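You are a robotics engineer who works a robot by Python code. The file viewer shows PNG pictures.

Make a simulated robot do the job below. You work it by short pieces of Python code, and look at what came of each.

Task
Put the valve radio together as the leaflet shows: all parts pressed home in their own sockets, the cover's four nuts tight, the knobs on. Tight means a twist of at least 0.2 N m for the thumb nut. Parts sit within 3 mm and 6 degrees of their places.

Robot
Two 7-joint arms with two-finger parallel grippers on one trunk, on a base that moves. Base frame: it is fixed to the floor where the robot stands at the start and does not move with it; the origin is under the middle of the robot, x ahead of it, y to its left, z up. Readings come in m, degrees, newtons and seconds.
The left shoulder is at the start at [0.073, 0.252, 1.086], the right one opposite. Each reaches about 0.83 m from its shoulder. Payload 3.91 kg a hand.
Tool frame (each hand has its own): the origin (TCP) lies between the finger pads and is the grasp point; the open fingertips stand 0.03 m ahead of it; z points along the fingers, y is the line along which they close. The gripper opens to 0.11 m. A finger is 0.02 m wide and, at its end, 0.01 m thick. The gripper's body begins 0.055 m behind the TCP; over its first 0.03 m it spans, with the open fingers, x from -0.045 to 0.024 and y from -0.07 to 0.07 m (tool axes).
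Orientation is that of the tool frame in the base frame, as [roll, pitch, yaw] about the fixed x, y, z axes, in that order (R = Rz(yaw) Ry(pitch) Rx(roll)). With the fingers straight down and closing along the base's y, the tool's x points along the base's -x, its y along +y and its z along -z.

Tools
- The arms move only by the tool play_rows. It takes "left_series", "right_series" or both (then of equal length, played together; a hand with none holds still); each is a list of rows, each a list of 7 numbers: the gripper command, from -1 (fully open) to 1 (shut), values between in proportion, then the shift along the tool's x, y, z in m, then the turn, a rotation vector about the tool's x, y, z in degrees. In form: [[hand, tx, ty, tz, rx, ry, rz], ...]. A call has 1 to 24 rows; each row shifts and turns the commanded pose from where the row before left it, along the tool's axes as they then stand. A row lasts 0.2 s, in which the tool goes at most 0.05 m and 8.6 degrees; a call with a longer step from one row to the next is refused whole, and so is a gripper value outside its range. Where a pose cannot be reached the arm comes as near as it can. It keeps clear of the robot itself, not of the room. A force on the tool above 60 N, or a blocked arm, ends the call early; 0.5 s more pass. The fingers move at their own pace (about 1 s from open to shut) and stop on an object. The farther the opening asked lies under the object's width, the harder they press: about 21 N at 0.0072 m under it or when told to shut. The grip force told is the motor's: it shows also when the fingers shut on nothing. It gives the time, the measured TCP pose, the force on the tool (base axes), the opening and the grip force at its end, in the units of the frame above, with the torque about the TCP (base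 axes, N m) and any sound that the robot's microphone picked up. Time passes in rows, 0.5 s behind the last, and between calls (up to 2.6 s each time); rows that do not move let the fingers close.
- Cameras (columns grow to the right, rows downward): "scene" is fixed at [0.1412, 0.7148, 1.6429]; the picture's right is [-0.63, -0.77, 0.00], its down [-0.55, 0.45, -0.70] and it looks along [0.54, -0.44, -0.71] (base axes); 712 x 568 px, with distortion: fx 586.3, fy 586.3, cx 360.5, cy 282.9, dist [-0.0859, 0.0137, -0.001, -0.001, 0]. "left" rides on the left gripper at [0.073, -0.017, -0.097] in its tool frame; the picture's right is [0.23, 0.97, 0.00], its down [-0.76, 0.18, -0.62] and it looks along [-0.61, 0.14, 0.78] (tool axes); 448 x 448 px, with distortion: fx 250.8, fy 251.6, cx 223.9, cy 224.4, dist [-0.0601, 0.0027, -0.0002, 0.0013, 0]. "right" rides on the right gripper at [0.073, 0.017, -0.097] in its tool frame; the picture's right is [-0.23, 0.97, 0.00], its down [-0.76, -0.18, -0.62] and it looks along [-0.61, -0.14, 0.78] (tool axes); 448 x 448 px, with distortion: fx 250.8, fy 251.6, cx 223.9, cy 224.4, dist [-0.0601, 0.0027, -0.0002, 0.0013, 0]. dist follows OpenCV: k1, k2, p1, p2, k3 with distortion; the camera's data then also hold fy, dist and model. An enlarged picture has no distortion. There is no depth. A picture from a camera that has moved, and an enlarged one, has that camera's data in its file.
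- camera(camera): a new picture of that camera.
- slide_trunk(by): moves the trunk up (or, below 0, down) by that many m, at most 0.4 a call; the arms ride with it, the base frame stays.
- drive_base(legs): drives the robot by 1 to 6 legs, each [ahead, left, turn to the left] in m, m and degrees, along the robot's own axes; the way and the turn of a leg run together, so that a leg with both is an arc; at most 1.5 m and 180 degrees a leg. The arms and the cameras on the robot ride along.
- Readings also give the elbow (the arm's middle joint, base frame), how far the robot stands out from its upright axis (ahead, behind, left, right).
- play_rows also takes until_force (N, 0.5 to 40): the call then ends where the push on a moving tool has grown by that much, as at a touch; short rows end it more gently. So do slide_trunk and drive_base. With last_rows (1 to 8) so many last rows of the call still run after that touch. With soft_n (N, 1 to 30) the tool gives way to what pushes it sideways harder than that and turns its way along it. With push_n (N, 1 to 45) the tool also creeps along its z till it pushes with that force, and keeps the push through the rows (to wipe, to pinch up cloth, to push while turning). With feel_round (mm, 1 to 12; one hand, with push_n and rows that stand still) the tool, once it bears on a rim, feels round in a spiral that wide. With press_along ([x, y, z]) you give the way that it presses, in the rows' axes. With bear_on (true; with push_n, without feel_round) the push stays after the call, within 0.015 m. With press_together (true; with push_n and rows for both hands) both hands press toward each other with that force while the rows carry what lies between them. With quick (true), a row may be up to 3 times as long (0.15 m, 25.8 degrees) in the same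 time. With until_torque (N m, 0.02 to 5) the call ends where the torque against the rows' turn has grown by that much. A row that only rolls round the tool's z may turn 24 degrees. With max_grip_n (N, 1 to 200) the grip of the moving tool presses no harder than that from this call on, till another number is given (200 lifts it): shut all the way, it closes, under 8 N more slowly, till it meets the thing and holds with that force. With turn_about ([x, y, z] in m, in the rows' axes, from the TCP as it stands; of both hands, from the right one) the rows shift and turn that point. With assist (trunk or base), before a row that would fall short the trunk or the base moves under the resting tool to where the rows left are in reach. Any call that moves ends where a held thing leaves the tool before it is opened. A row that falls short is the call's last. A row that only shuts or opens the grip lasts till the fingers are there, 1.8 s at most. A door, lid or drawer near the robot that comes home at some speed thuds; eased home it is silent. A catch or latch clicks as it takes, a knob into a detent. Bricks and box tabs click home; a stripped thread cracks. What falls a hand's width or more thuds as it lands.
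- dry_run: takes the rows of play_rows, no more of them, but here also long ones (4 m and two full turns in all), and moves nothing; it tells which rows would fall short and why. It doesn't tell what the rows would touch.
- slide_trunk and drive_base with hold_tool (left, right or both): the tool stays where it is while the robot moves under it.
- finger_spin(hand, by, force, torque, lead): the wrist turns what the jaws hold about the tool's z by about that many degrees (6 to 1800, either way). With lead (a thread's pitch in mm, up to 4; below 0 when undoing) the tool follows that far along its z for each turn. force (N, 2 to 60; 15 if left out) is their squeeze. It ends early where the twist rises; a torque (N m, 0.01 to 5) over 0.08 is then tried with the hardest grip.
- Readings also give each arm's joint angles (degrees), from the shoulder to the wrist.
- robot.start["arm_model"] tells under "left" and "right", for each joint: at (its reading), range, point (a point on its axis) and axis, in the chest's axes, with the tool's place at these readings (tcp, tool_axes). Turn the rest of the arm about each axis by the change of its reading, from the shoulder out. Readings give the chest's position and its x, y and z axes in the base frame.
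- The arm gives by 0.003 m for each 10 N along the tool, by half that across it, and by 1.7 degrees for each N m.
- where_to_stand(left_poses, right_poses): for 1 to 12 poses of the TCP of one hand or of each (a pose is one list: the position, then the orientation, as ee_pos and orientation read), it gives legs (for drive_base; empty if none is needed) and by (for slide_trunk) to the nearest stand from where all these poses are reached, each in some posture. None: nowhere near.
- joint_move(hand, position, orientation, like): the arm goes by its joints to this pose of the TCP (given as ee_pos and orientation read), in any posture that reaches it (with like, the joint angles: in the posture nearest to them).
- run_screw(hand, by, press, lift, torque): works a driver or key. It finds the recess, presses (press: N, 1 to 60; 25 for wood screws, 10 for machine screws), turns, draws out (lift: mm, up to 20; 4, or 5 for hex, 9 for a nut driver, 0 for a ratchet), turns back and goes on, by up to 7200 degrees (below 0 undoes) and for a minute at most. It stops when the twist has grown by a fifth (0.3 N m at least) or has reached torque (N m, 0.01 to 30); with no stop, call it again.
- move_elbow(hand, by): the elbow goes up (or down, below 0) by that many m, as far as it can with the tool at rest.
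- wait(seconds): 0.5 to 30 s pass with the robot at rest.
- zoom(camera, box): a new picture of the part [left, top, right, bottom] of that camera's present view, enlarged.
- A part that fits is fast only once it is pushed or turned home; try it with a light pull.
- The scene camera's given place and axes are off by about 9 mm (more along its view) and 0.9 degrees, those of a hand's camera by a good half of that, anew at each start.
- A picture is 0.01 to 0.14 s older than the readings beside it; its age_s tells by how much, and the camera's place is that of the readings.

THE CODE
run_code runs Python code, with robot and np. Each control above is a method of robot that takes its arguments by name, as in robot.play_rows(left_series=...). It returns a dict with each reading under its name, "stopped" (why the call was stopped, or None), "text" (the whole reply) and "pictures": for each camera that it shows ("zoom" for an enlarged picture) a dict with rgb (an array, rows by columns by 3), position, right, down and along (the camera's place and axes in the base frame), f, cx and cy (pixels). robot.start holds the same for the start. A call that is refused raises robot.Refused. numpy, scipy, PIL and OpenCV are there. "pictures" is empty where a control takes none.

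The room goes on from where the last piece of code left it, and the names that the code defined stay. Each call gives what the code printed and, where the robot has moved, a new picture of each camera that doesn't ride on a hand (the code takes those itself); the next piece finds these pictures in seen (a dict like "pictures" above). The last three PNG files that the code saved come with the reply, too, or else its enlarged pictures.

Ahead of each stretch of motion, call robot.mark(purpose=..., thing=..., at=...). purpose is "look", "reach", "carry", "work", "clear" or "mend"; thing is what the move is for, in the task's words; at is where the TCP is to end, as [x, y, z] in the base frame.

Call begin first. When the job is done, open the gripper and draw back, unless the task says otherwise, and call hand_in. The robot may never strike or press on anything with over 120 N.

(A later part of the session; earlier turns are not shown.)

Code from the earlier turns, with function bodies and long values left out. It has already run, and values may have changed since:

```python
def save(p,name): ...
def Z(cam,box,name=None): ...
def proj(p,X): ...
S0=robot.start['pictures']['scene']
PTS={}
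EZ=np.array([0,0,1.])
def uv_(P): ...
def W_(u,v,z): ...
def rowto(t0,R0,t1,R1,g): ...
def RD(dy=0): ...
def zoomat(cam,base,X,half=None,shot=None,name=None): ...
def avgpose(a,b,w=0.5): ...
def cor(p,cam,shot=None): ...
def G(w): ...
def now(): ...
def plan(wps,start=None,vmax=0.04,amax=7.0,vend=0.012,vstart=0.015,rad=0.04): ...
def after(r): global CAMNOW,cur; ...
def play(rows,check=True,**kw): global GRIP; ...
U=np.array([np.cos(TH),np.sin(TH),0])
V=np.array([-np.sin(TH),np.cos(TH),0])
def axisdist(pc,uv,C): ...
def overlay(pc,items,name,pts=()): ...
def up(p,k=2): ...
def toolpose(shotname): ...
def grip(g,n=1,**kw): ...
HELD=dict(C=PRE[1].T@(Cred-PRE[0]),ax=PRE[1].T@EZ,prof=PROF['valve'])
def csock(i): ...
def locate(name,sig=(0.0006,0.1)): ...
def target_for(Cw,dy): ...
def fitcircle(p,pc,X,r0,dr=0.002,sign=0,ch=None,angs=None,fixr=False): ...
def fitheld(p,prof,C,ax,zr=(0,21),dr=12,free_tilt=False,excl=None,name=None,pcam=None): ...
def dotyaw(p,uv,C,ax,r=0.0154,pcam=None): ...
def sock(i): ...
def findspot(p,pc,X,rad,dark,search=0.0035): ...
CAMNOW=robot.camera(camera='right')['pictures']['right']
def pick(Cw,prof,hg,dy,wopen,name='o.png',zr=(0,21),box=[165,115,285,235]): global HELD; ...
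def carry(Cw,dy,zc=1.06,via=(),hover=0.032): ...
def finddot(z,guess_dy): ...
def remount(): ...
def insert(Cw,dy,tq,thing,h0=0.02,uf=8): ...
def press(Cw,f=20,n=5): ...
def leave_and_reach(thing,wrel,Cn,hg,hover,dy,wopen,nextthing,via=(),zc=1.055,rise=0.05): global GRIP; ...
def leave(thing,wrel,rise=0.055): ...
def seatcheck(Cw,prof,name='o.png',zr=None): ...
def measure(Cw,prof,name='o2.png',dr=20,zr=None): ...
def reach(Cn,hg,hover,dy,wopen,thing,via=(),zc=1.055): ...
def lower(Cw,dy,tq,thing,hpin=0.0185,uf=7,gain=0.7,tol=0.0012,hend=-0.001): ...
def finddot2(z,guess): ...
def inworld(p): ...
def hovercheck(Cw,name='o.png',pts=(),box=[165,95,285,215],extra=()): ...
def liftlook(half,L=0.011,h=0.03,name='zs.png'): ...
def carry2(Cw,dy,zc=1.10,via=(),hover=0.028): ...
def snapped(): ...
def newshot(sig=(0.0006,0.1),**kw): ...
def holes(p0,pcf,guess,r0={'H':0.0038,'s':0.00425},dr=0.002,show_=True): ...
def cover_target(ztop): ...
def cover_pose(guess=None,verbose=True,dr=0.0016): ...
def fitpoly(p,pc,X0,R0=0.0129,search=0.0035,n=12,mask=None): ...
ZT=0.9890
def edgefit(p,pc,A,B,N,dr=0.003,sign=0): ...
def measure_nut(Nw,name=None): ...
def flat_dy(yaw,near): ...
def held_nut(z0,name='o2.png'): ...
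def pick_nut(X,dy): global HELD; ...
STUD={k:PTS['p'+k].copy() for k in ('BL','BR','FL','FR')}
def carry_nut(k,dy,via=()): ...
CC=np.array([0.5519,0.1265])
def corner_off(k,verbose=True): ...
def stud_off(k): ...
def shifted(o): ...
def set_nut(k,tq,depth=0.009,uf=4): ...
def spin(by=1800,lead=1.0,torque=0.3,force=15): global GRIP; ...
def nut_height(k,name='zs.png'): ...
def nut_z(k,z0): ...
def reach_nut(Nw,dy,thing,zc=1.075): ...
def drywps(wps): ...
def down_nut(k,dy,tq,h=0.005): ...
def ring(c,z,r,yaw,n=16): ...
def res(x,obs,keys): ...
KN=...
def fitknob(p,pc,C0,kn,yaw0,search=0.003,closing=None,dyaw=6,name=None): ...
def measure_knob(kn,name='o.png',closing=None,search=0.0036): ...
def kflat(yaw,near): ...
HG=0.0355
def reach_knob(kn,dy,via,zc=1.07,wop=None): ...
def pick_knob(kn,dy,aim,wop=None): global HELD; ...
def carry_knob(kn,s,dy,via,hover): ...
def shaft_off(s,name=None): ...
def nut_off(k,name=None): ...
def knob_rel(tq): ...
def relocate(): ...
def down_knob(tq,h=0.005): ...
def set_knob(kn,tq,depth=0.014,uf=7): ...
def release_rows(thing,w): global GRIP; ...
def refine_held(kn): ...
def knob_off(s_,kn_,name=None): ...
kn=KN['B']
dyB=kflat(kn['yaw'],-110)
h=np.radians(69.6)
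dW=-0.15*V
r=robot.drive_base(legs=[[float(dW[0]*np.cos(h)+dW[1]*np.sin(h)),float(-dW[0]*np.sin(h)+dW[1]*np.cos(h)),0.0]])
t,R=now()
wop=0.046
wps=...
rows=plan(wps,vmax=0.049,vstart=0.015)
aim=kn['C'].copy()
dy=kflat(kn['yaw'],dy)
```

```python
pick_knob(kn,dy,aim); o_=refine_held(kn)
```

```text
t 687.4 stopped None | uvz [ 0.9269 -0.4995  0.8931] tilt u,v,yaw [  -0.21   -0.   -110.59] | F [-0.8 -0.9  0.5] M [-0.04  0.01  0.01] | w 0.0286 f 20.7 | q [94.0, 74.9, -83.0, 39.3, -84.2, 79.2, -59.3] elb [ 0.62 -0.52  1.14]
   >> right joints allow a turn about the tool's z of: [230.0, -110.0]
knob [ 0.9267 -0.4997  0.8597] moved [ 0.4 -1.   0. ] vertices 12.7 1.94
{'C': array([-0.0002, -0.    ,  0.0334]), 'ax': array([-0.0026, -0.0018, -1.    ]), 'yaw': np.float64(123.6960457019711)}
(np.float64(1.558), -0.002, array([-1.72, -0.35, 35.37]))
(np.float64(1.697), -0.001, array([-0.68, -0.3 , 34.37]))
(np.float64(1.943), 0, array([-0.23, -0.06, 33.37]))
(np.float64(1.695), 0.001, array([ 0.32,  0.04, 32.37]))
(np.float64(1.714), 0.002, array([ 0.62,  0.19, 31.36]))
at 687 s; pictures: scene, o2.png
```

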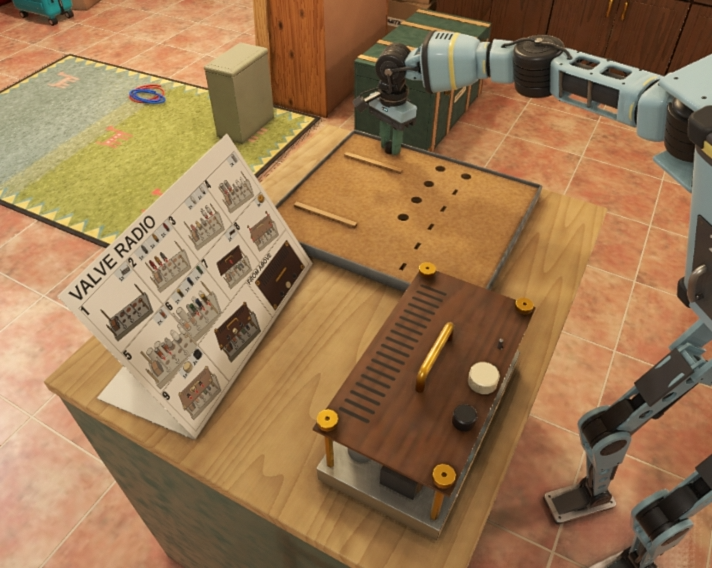

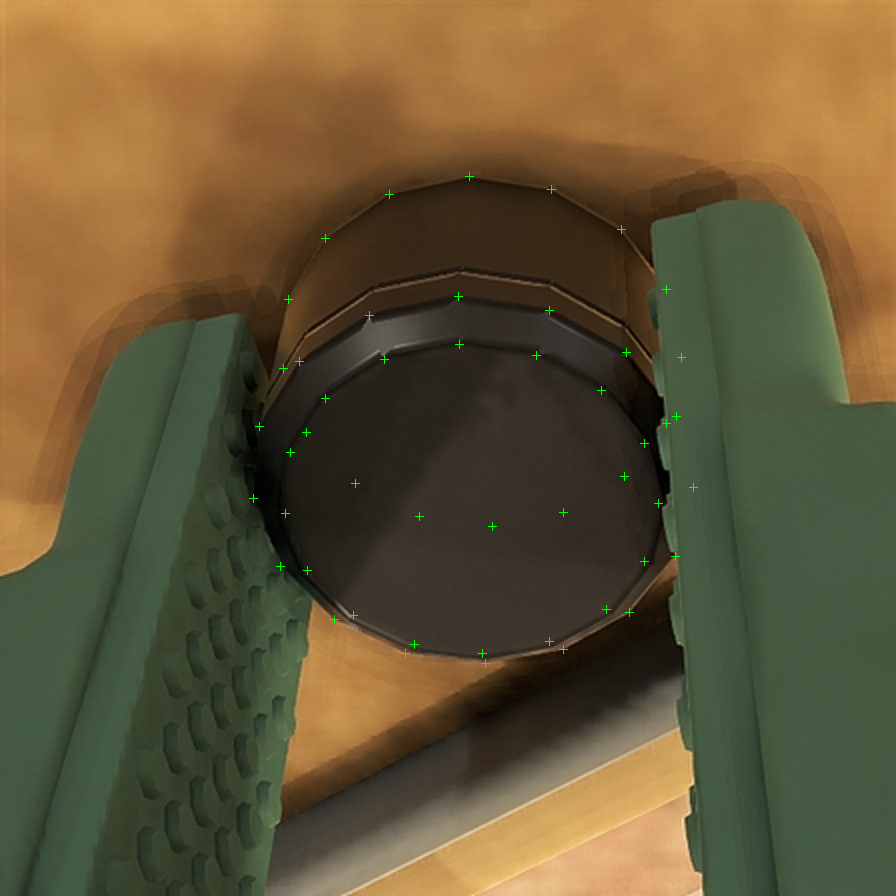

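```python
s='s3'; HELD['ax']=np.array([-0.001,-0.001,-1.0])
t,R=now(); tp,Rp=target_for(PTS[s]+EZ*0.044,dy)
robot.mark(purpose='carry',thing='black knob',at=[float(x) for x in target_for(PTS[s]-EZ*0.014,dy)[0]])
wps=[(t+EZ*0.025,R,1.0,0.005),(W_(0.86,-0.42,1.02),R,1.0,0.09),(W_(0.64,-0.14,1.088),Rp,1.0,0.1),(tp,Rp,1.0)]
rows=plan(wps,vmax=0.049,vstart=0.012,vend=0.008); print(len(rows)); play(rows)
so=shaft_off(s,'o.png')
KN['cream']['yaw']=-4.0
print(knob_off('s2',KN['cream'],'o2.png'))
save(up(CAMNOW),'c.png')
```

```text
21
t 692.1 stopped None | uvz [0.4825 0.0607 1.0833] tilt u,v,yaw [  -0.04    0.1  -111.23] | F [-0.  -0.1 -0.4] M [ 0.01 -0.02  0.  ] | w 0.0286 f 20.8 | q [120.1, 20.8, -82.5, 92.8, -82.6, 99.6, 50.8] elb [ 0.61 -0.22  1.22]
   >> right joints allow a turn about the tool's z of: [120.0, -220.0]
  shaft s3 [-0.39 -0.1 ] 8.93
  knob on s2 [-0.85  0.23] -3.9 1.67
[-0.0009  0.0002]
at 692 s; pictures: scene, o.png, o2.png, c.png
```

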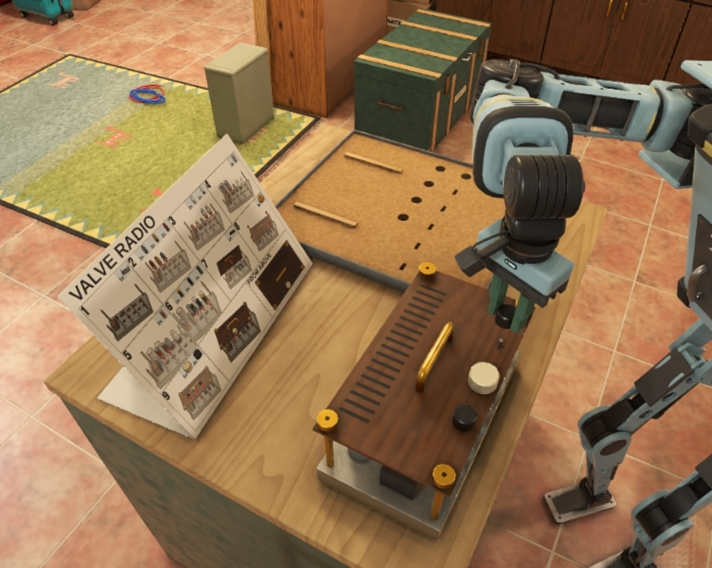

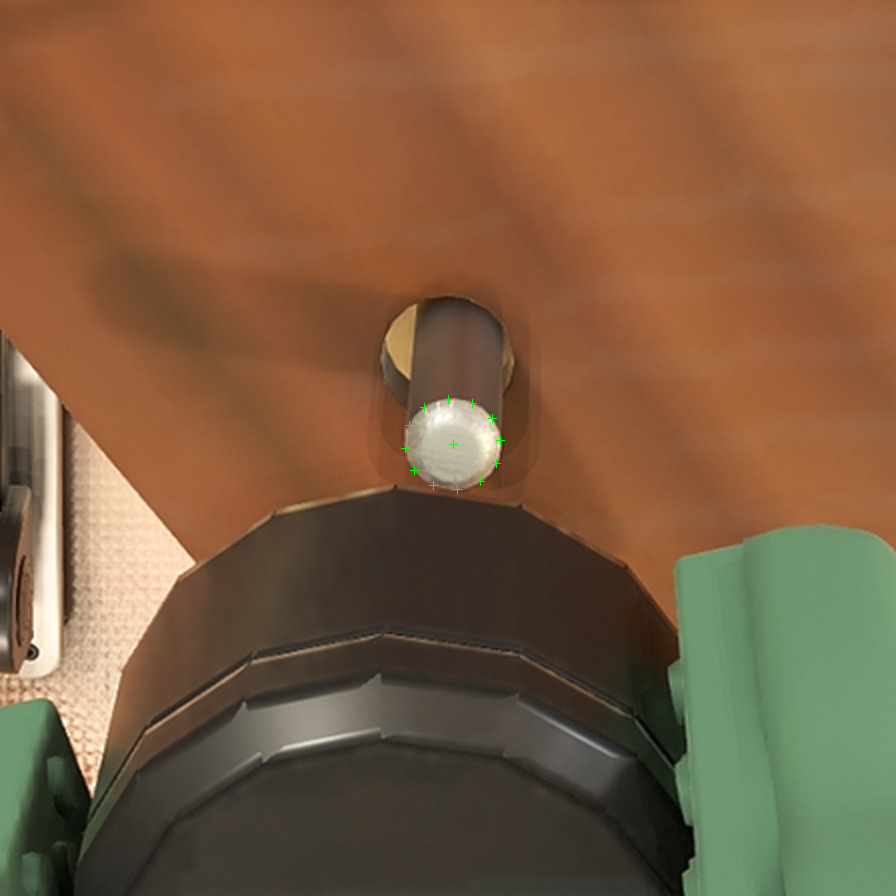

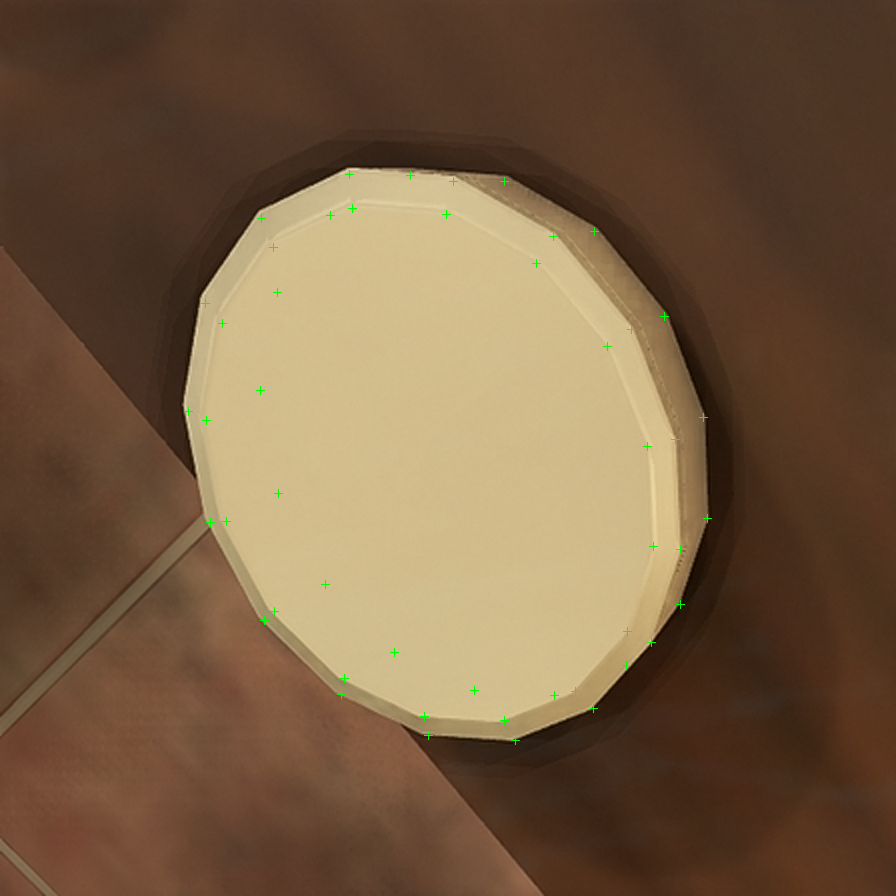

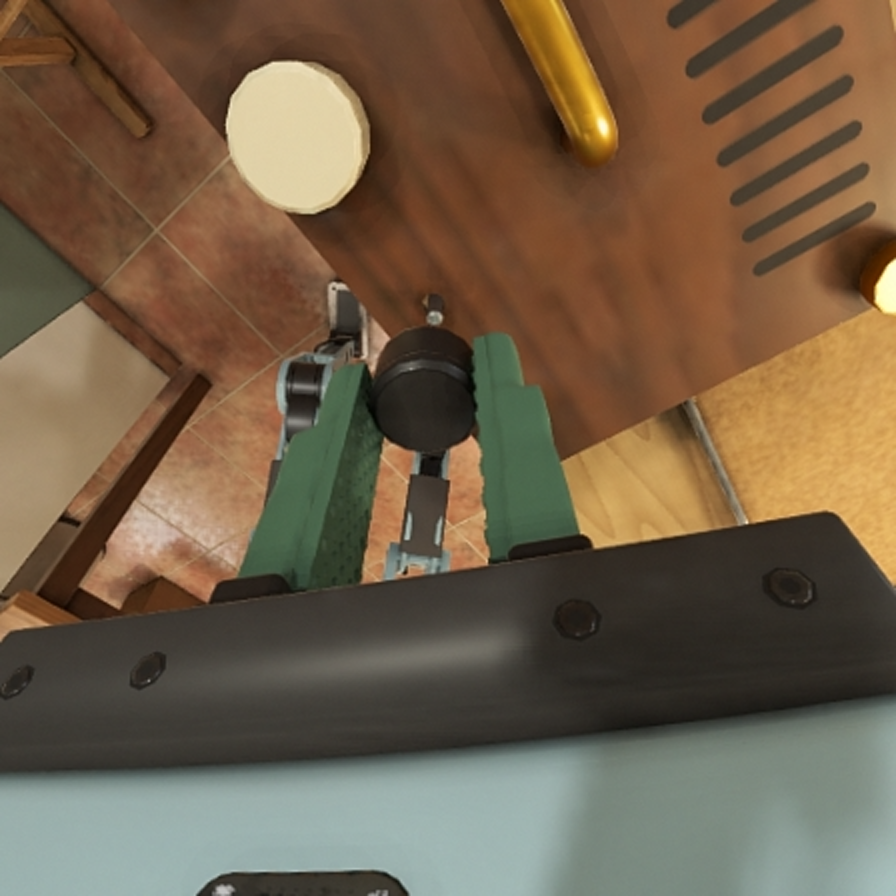

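```python
def edges_off():
    out=[]
    for A,B,N in ((W_(CC[0]-0.095,0.078,ZT),W_(CC[0]-0.095,0.094,ZT),U),(W_(0.545,CC[1]-0.17,ZT),W_(0.565,CC[1]-0.17,ZT),V)):
        z=zoomat('right',CAMNOW,(A+B)/2,38); m,q=edgefit(z,inworld(z),A,B,N,0.003); out.append(m); print('   edge',None if m is None else round(m*1000,2),q)
    return np.array(out,float)
REFS=[lambda:knob_off('s2',KN['cream'],'o2.png'),edges_off]; R0s=[f()-so for f in REFS]
tq=shifted(so); knob_rel(tq)
tq=down_knob(tq,0.006)
save(up(CAMNOW),'c.png')
```

```text
knob on s2 [-0.74  0.25] -4.3 1.67
   edge -0.15 0.8
   edge 1.15 0.975
knob foot rel shaft tip [ 1.5   3.2  45.37]
t 693.5 stopped None | uvz [0.4825 0.0576 1.0427] tilt u,v,yaw [  -0.08    0.01 -110.8 ] | F [-0.2 -0.1  0.5] M [0.   0.01 0.02] | w 0.0286 f 21.4 | q [116.4, 21.9, -84.5, 95.3, -86.0, 96.4, 51.1] elb [ 0.61 -0.22  1.2 ]
   >> right joints allow a turn about the tool's z of: [120.0, -220.0]
  knob on s2 [-1.17 -0.05] -3.7 1.38
   edge 0.15 0.975
   edge 0.65 0.925
  shifts [[-0.82, -0.4], [-0.09, -0.6]]
knob foot rel shaft tip [1.62 0.42 4.76]
at 693 s; pictures: scene, o2.png, c.png
```

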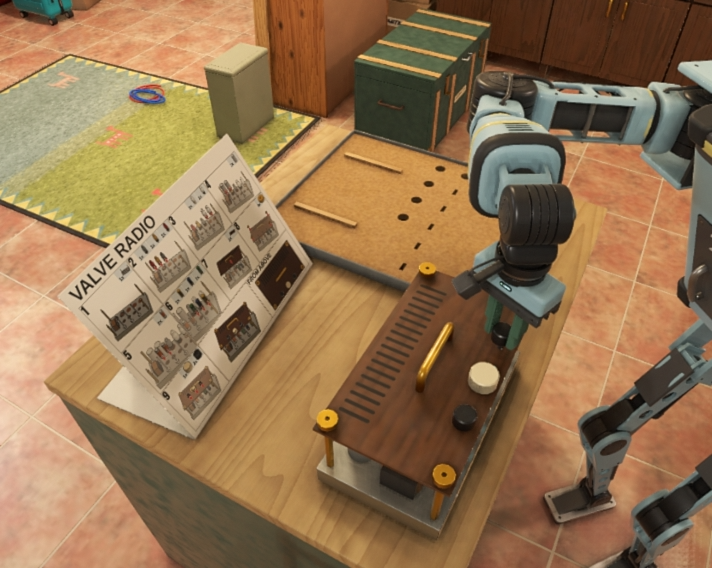

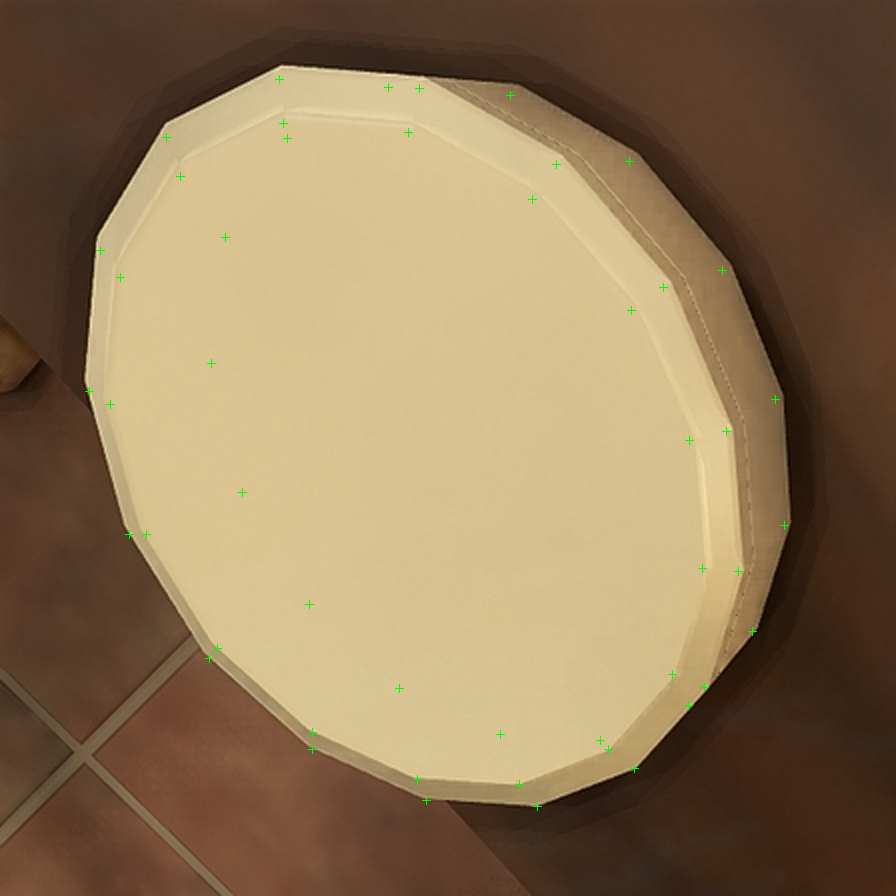

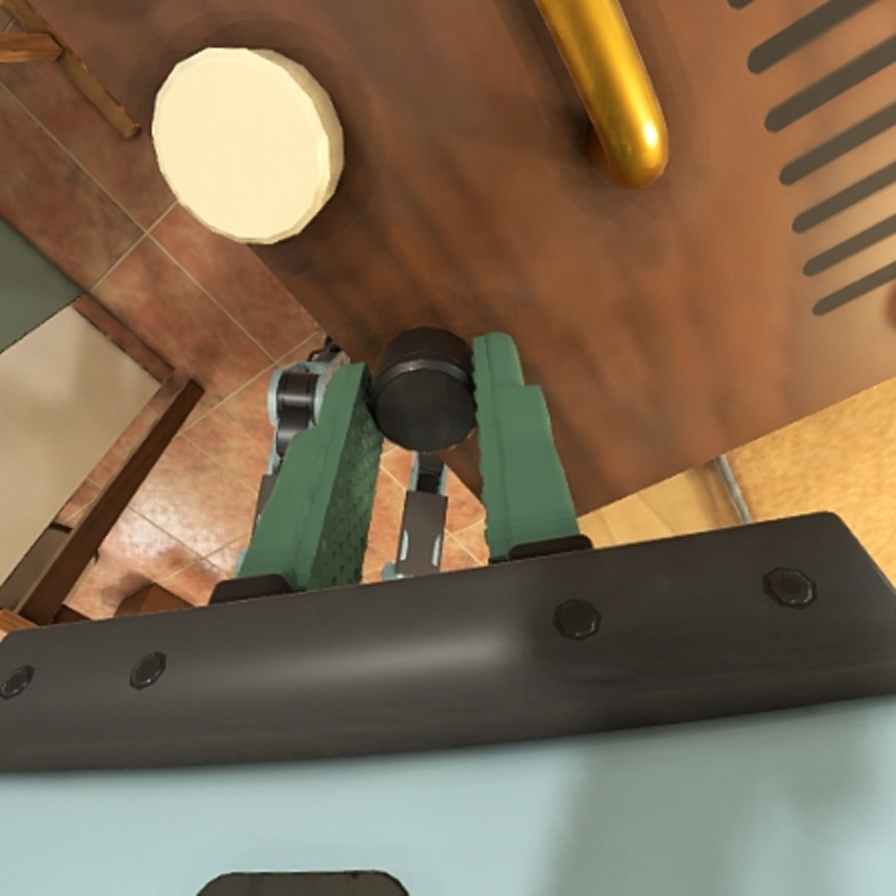

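```python
t,R=now(); c=W_(-0.00125,-0.0004,0)
robot.mark(purpose='work',thing='black knob',at=[float(x) for x in t+c-EZ*0.018])
rows=[rowto(t,R,t+c-EZ*0.0005,R,1.0),[1,0,0,0.0015,0,0,0],[1,0,0,0.0025,0,0,0]]+[[1,0,0,0.004,0,0,0]]*3+[[1,0,0,0.003,0,0,0]]*2
r=play(rows,check=False,until_force=10)
REFS=REFS[1:]; R0s=R0s[1:]; tq=relocate()
save(up(Z('right',[150,110,300,260])),'c.png')
```

```text
t 695.2 stopped stopped in row 6 (right hand): the force on the tool changed by as much as was asked; the commanded pose now lies on the row's line, as far along as the tool got | uvz [0.4811 0.0581 1.0382] tilt u,v,yaw [  -0.07    0.03 -110.78] | F [ 0.5 -0.4  0.3] M [ 0.02 -0.05  0.01] | w 0.0286 f 20.4 | q [116.0, 21.7, -84.7, 95.4, -86.4, 96.1, 51.3] elb [ 0.61 -0.22  1.19]
   >> right joints allow a turn about the tool's z of: [120.0, -220.0] / stopped in row 6 (right hand): the force on the tool changed by as much as was asked; the commanded pose now lies on the row's line, as far along as the tool got
   edge 0.55 0.9
   edge 1.1 1.0
  shifts [[0.31, -0.15]]
knob foot rel shaft tip [-0.5   0.58  0.28]
at 695 s; pictures: scene, c.png
```

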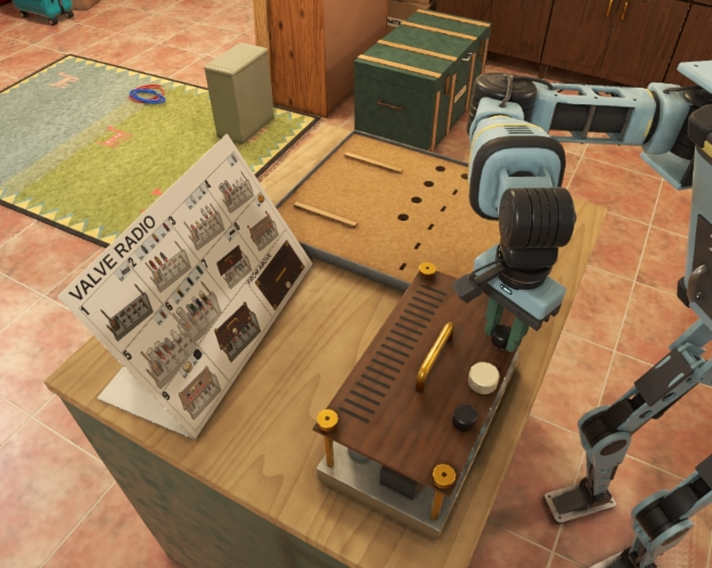

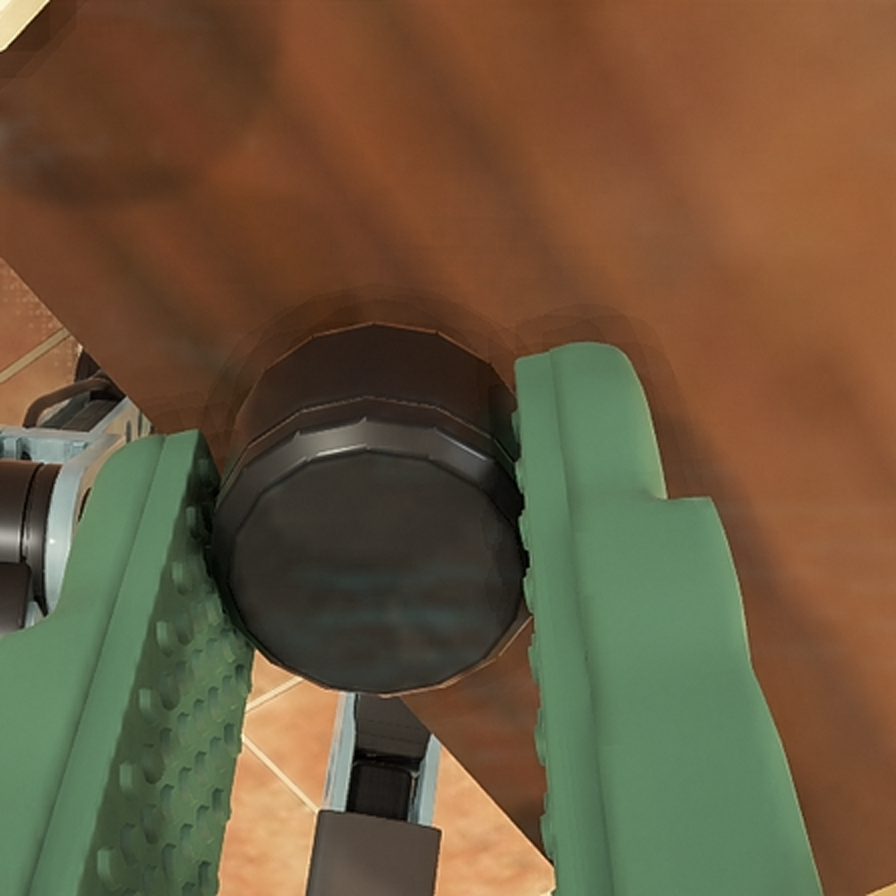

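```python
t,R=now(); C0=t+R@HELD['C']; yaw=HELD['yaw']-110.8
p=up(zoomat('scene',S0,PTS['s3']+EZ*0.006,24)); pc=cor(p,'scene')
C,yw,sc_=fitknob(p,pc,C0,kn,yaw,search=0.0021,closing=-110.8+90,dyaw=3,name='s.png'); print('scene: knob rel s3',uv_(C-PTS['s3'])*1000,yw,sc_)
o_=refine_held(kn)
for s_,kn_,in (('s1',KN['A']),('s2',KN['cream'])):
    p2=up(zoomat('scene',S0,PTS[s_],26)); C,yw,sc_=fitknob(p2,cor(p2,'scene'),PTS[s_]-EZ*0.014,kn_,kn_['yaw']); print(s_,uv_(C-PTS[s_])*1000,yw,sc_)
print(uv_(np.array(pc['position'])),uv_(np.array(inworld(CAMNOW)['position'])))
for i in range(2): print(edges_off(), R0s)
```

```text
scene: knob rel s3 [-0.5614  0.3443  0.2836] 14.623048176341221 1.3049216538879227
(np.float64(1.557), -0.002, array([-1.13, -0.95, 35.37]))
(np.float64(1.647), -0.001, array([-0.65, -0.39, 34.37]))
(np.float64(1.852), 0, array([-0.21, -0.13, 33.37]))
(np.float64(1.724), 0.001, array([ 0.22, -0.12, 32.37]))
(np.float64(1.763), 0.002, array([ 0.74,  0.23, 31.37]))
s1 [  0.0028  -1.1148 -14.    ] 12.734210307868441 1.5951806785470362
s2 [ -0.1294  -1.1099 -14.    ] -4.805764340776334 1.8361392512477535
[0.412  0.6081 1.6495] [0.5275 0.1149 1.1306]
   edge 0.55 0.9
   edge 1.1 1.0
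[0.0006 0.0011] [array([0.0002, 0.0012])]
   edge 0.55 0.9
   edge 1.1 1.0
[0.0006 0.0011] [array([0.0002, 0.0012])]
at 695 s; pictures: s.png
```

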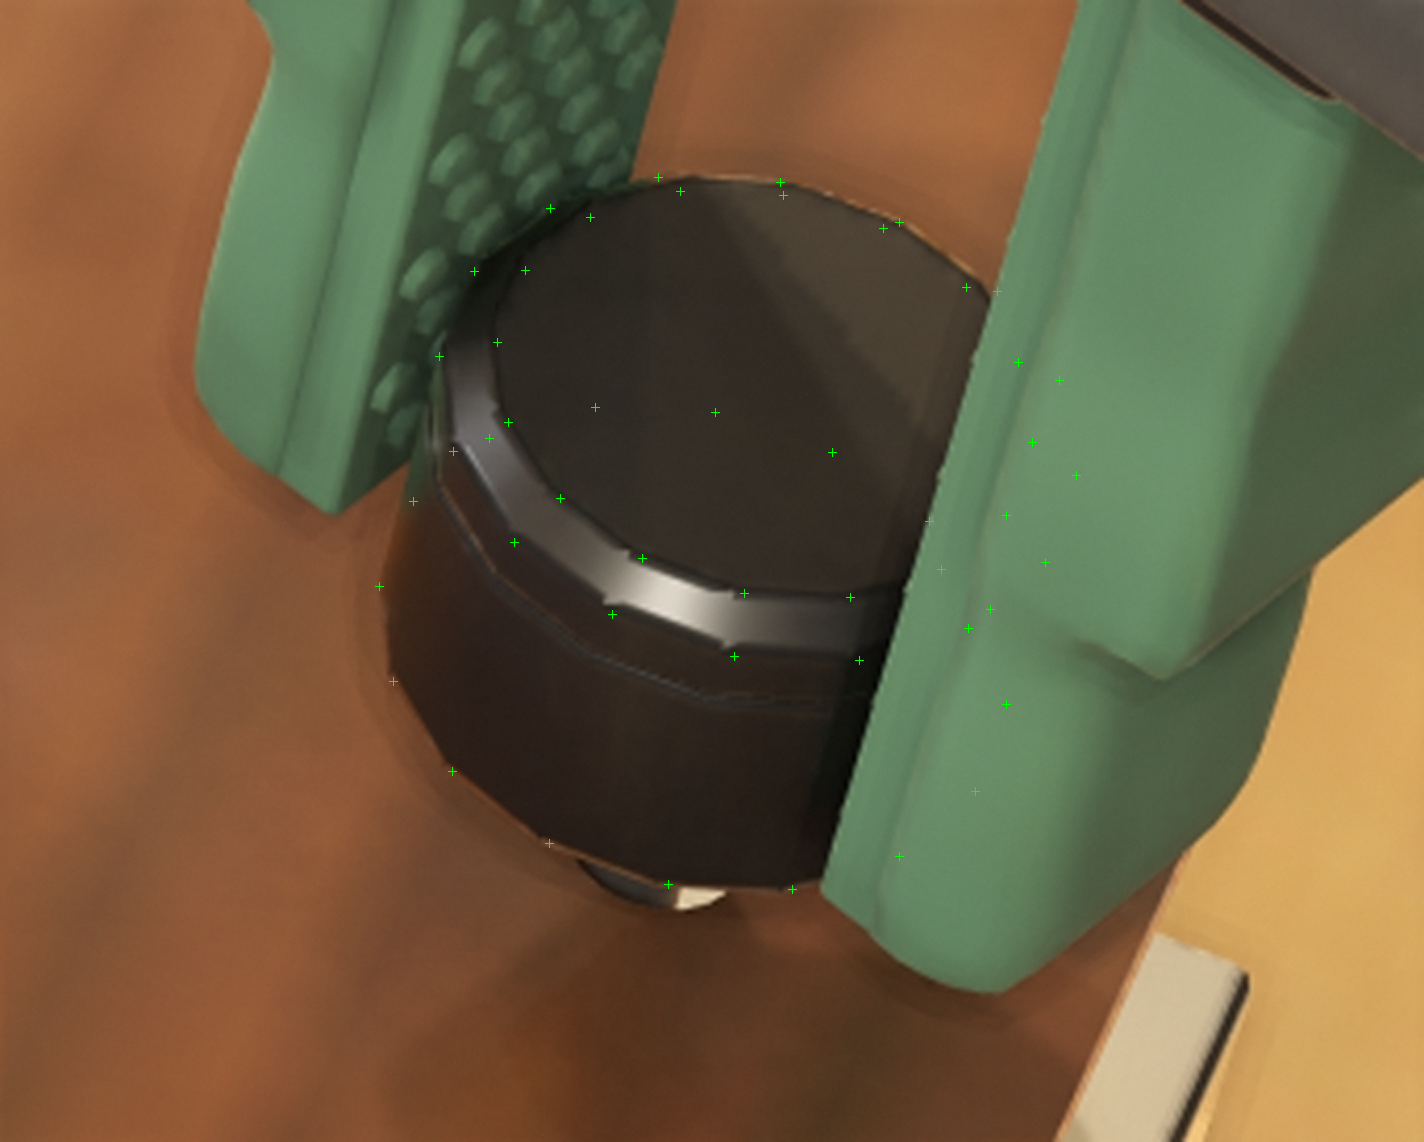

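```python
t,R=now(); c=W_(0.0005,-0.0008,0)
robot.mark(purpose='work',thing='black knob',at=[float(x) for x in t+c-EZ*0.013])
rows=[rowto(t,R,t+c,R,1.0),[1,0,0,0.001,0,0,0],[1,0,0,0.002,0,0,0]]+[[1,0,0,0.003,0,0,0]]*5
r=play(rows,check=False,until_force=10)
tq=relocate()
save(up(zoomat('scene',S0,PTS['s3']+EZ*0.003,30)),'s.png')
```

```text
t 697.6 stopped stopped in row 8 (right hand): the force on the tool changed by as much as was asked; the commanded pose now lies on the row's line, as far along as the tool got | uvz [0.4817 0.0572 1.0254] tilt u,v,yaw [   0.08    0.1  -110.82] | F [1.6 0.9 0.6] M [-0.01 -0.07  0.02] | w 0.0286 f 21.2 | q [114.8, 22.0, -85.4, 96.1, -87.7, 95.1, 51.4] elb [ 0.61 -0.22  1.19]
   >> right joints allow a turn about the tool's z of: [120.0, -220.0] / heard: snap / stopped in row 8 (right hand): the force on the tool changed by as much as was asked; the commanded pose now lies on the row's line, as far along as the tool got
   edge 0.45 0.95
   edge 0.3 1.0
  shifts [[0.21, -0.95]]
knob foot rel shaft tip [  0.22   0.61 -12.53]
at 698 s; pictures: scene, s.png
```

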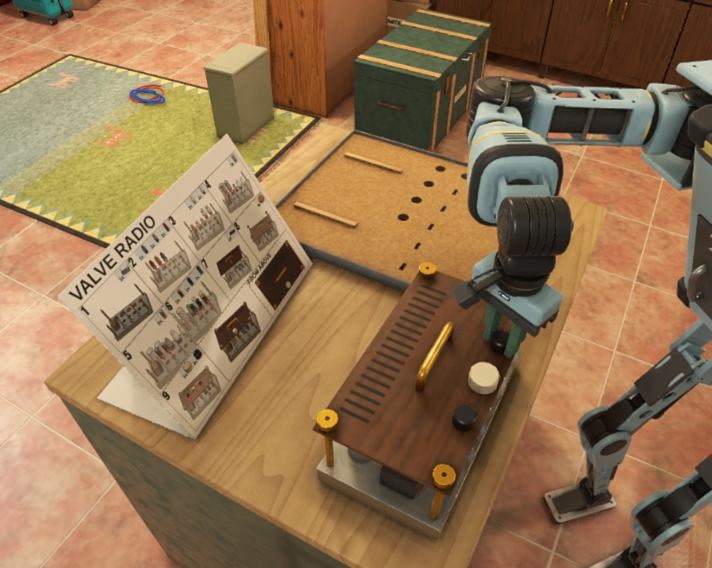

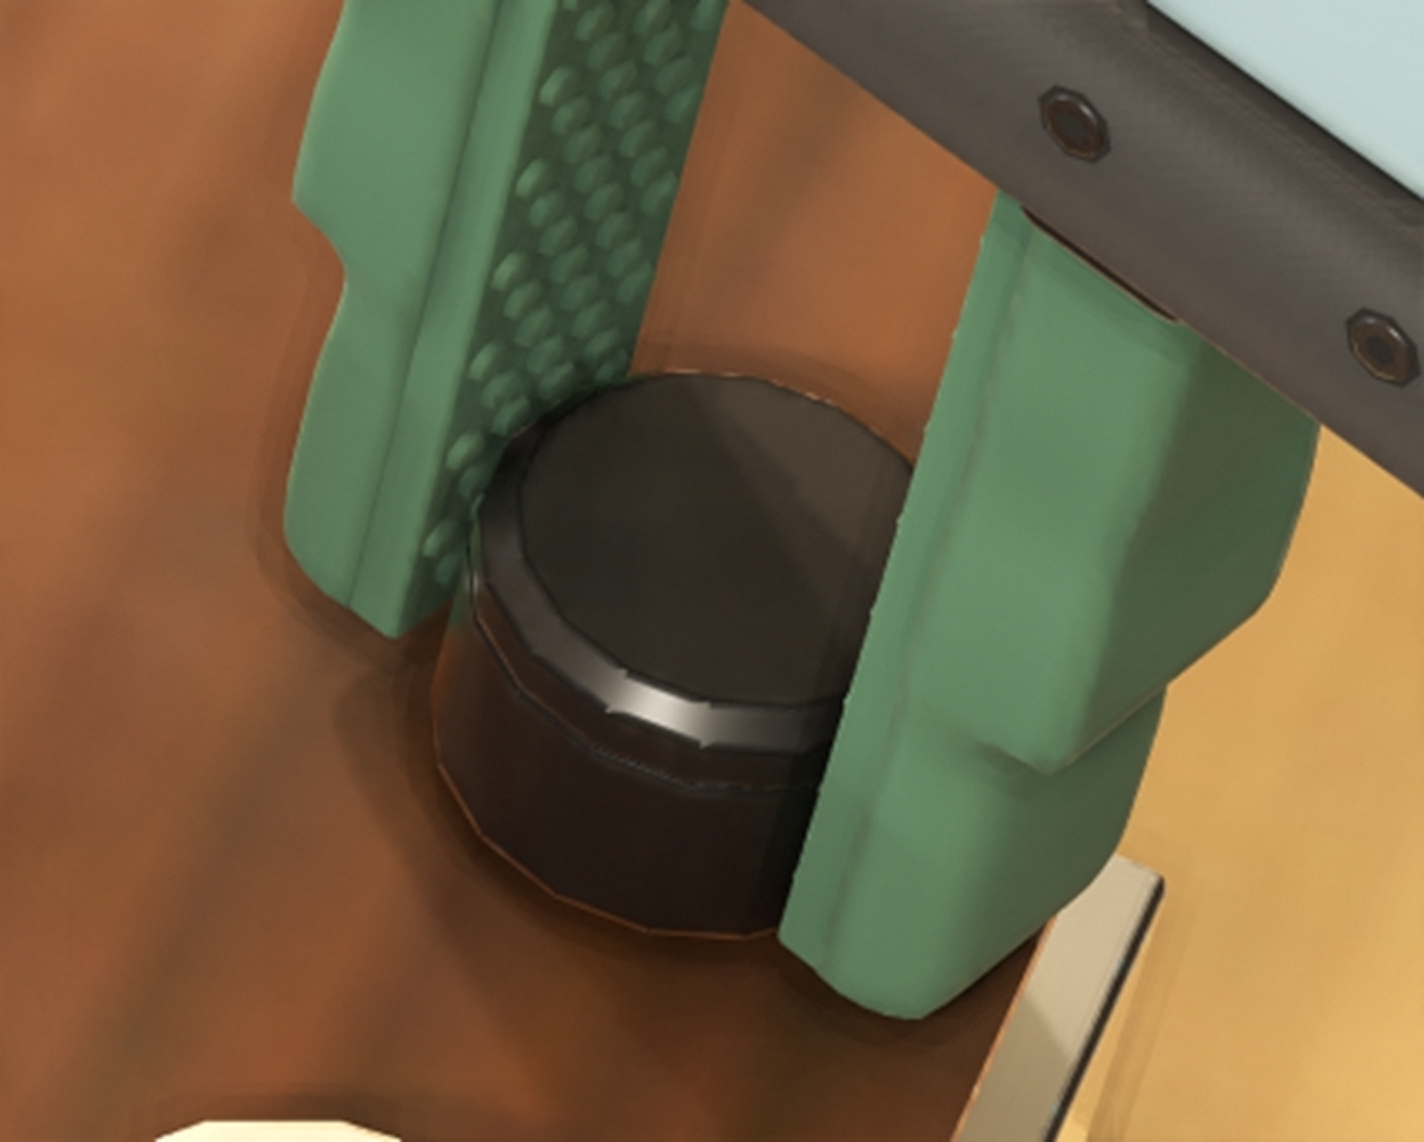

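```python
p=up(zoomat('scene',S0,PTS['s3'],26)); pc=cor(p,'scene')
C,yw,sc_=fitknob(p,pc,PTS['s3']-EZ*0.014,kn,12.7,search=0.0021,closing=-20.8,dyaw=3,name='s.png'); print('scene: knob rel s3',uv_(C-PTS['s3'])*1000,yw,sc_)
t,R=now()
wps=[(t+EZ*0.025,R,G(0.042),0.005),(W_(0.50,0.03,1.10),R,G(0.06),0.05),(W_(0.62,-0.24,1.12),R,-1.0)]
rowsC=plan(wps,vmax=0.045,vstart=0.012); print(len(rowsC),robot.dry_run(right_series=rowsC)['text'])
```

```text
scene: knob rel s3 [ -0.0994  -0.8964 -14.    ] 12.181886617636973 1.2492965353435046
12 every row is in reach
at 698 s; pictures: scene, s.png
```

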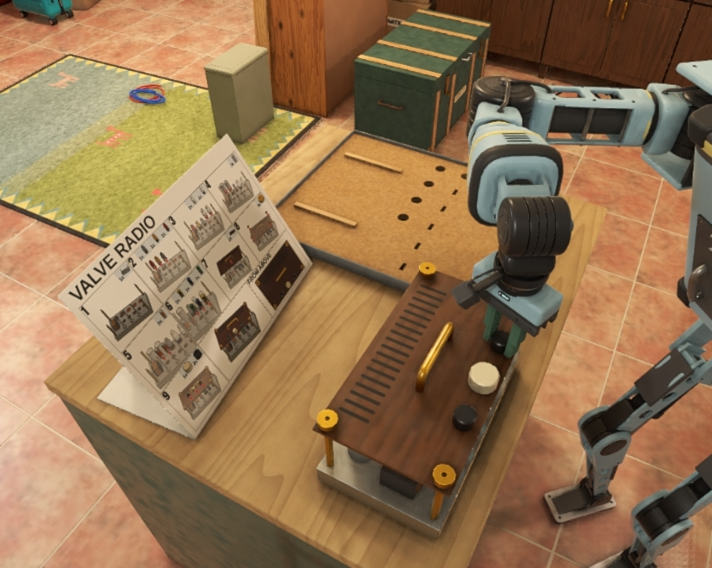

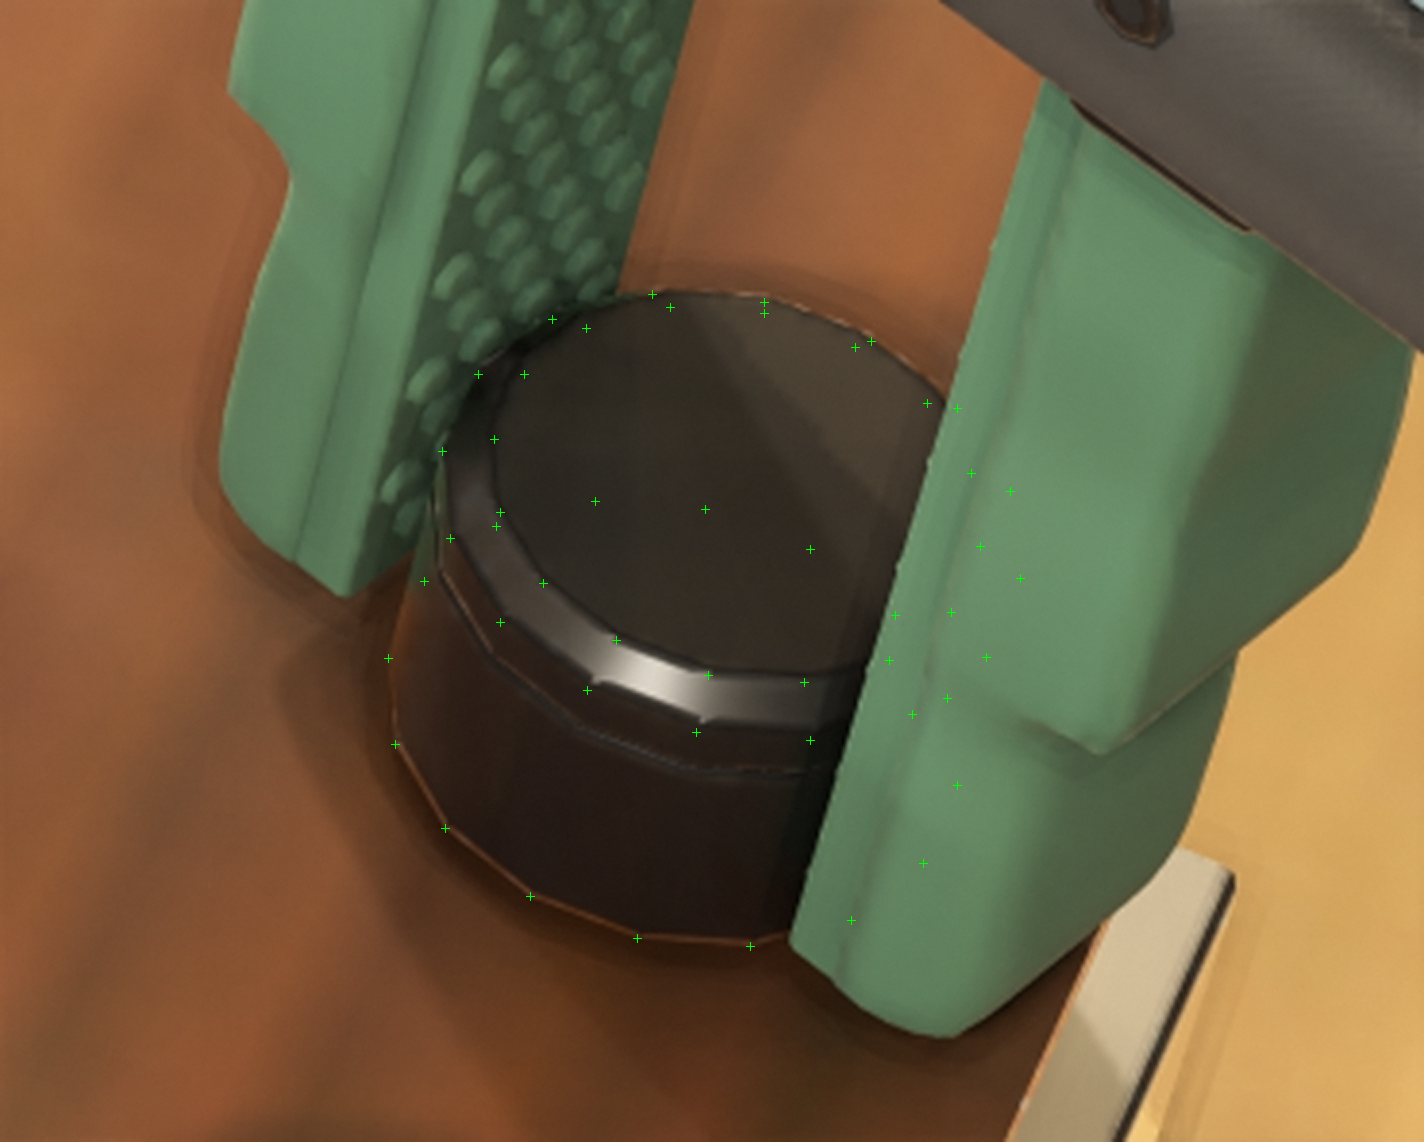

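```python
t,R=now(); rows=release_rows('black knob',0.042)
robot.mark(purpose='clear',thing='black knob',at=[float(x) for x in W_(0.62,-0.24,1.12)])
rows+=plan(wps,start=(t,R),vmax=0.045,vstart=0.012)
play(rows,check=False)
p=up(Z('scene',[290,245,565,535])); save(p,'s.png')
for s_,kn_ in (('s1',KN['A']),('s2',KN['cream']),('s3',KN['B'])):
    p2=up(zoomat('scene',S0,PTS[s_],26)); C,yw,sc_=fitknob(p2,cor(p2,'scene'),PTS[s_]-EZ*0.013,kn_,kn_['yaw']); print(s_,(uv_(C-PTS[s_])*1000).round(1),round(yw,1),round(sc_,2))
for k in STUD:
    p2=up(zoomat('scene',S0,STUD[k]+EZ*0.003,28)); pc=cor(p2,'scene'); X,yaw,s_=fitpoly(p2,pc,np.r_[STUD[k][:2],1.003],0.0131,search=0.003); print(k,axisdist(pc,proj(pc,X)[0],STUD[k]),round(yaw,1),round(s_,2))
save(up(Z('scene',[50,125,325,445])),'l.png')
save(up(CAMNOW),'c.png')
```

```text
t 700.9 stopped None | uvz [ 0.6191 -0.2405  1.1186] tilt u,v,yaw [  -0.02    0.21 -110.68] | F [ 0.5 -0.4  1.6] M [ 0.01 -0.02  0.01] | w 0.1087 f 0.1 | q [121.8, 76.6, -74.7, 123.2, -74.1, 108.6, 26.7] elb [ 0.62 -0.53  1.2 ]
   >> right joints allow a turn about the tool's z of: [140.0, -200.0]
s1 [ -0.1  -0.5 -13. ] 12.6 1.64
s2 [ -0.2  -0.3 -13. ] -4.7 1.9
s3 [ -0.1  -0.7 -13. ] 13.0 1.53
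BL (0.2, 1.0021) 26.1 2.53
BR (-0.2, 1.0027) 4.7 2.25
FL (-0.6, 1.0035) 0.4 2.58
FR (-0.4, 1.0033) 23.3 2.34
at 701 s; pictures: scene, s.png, l.png, c.png
```

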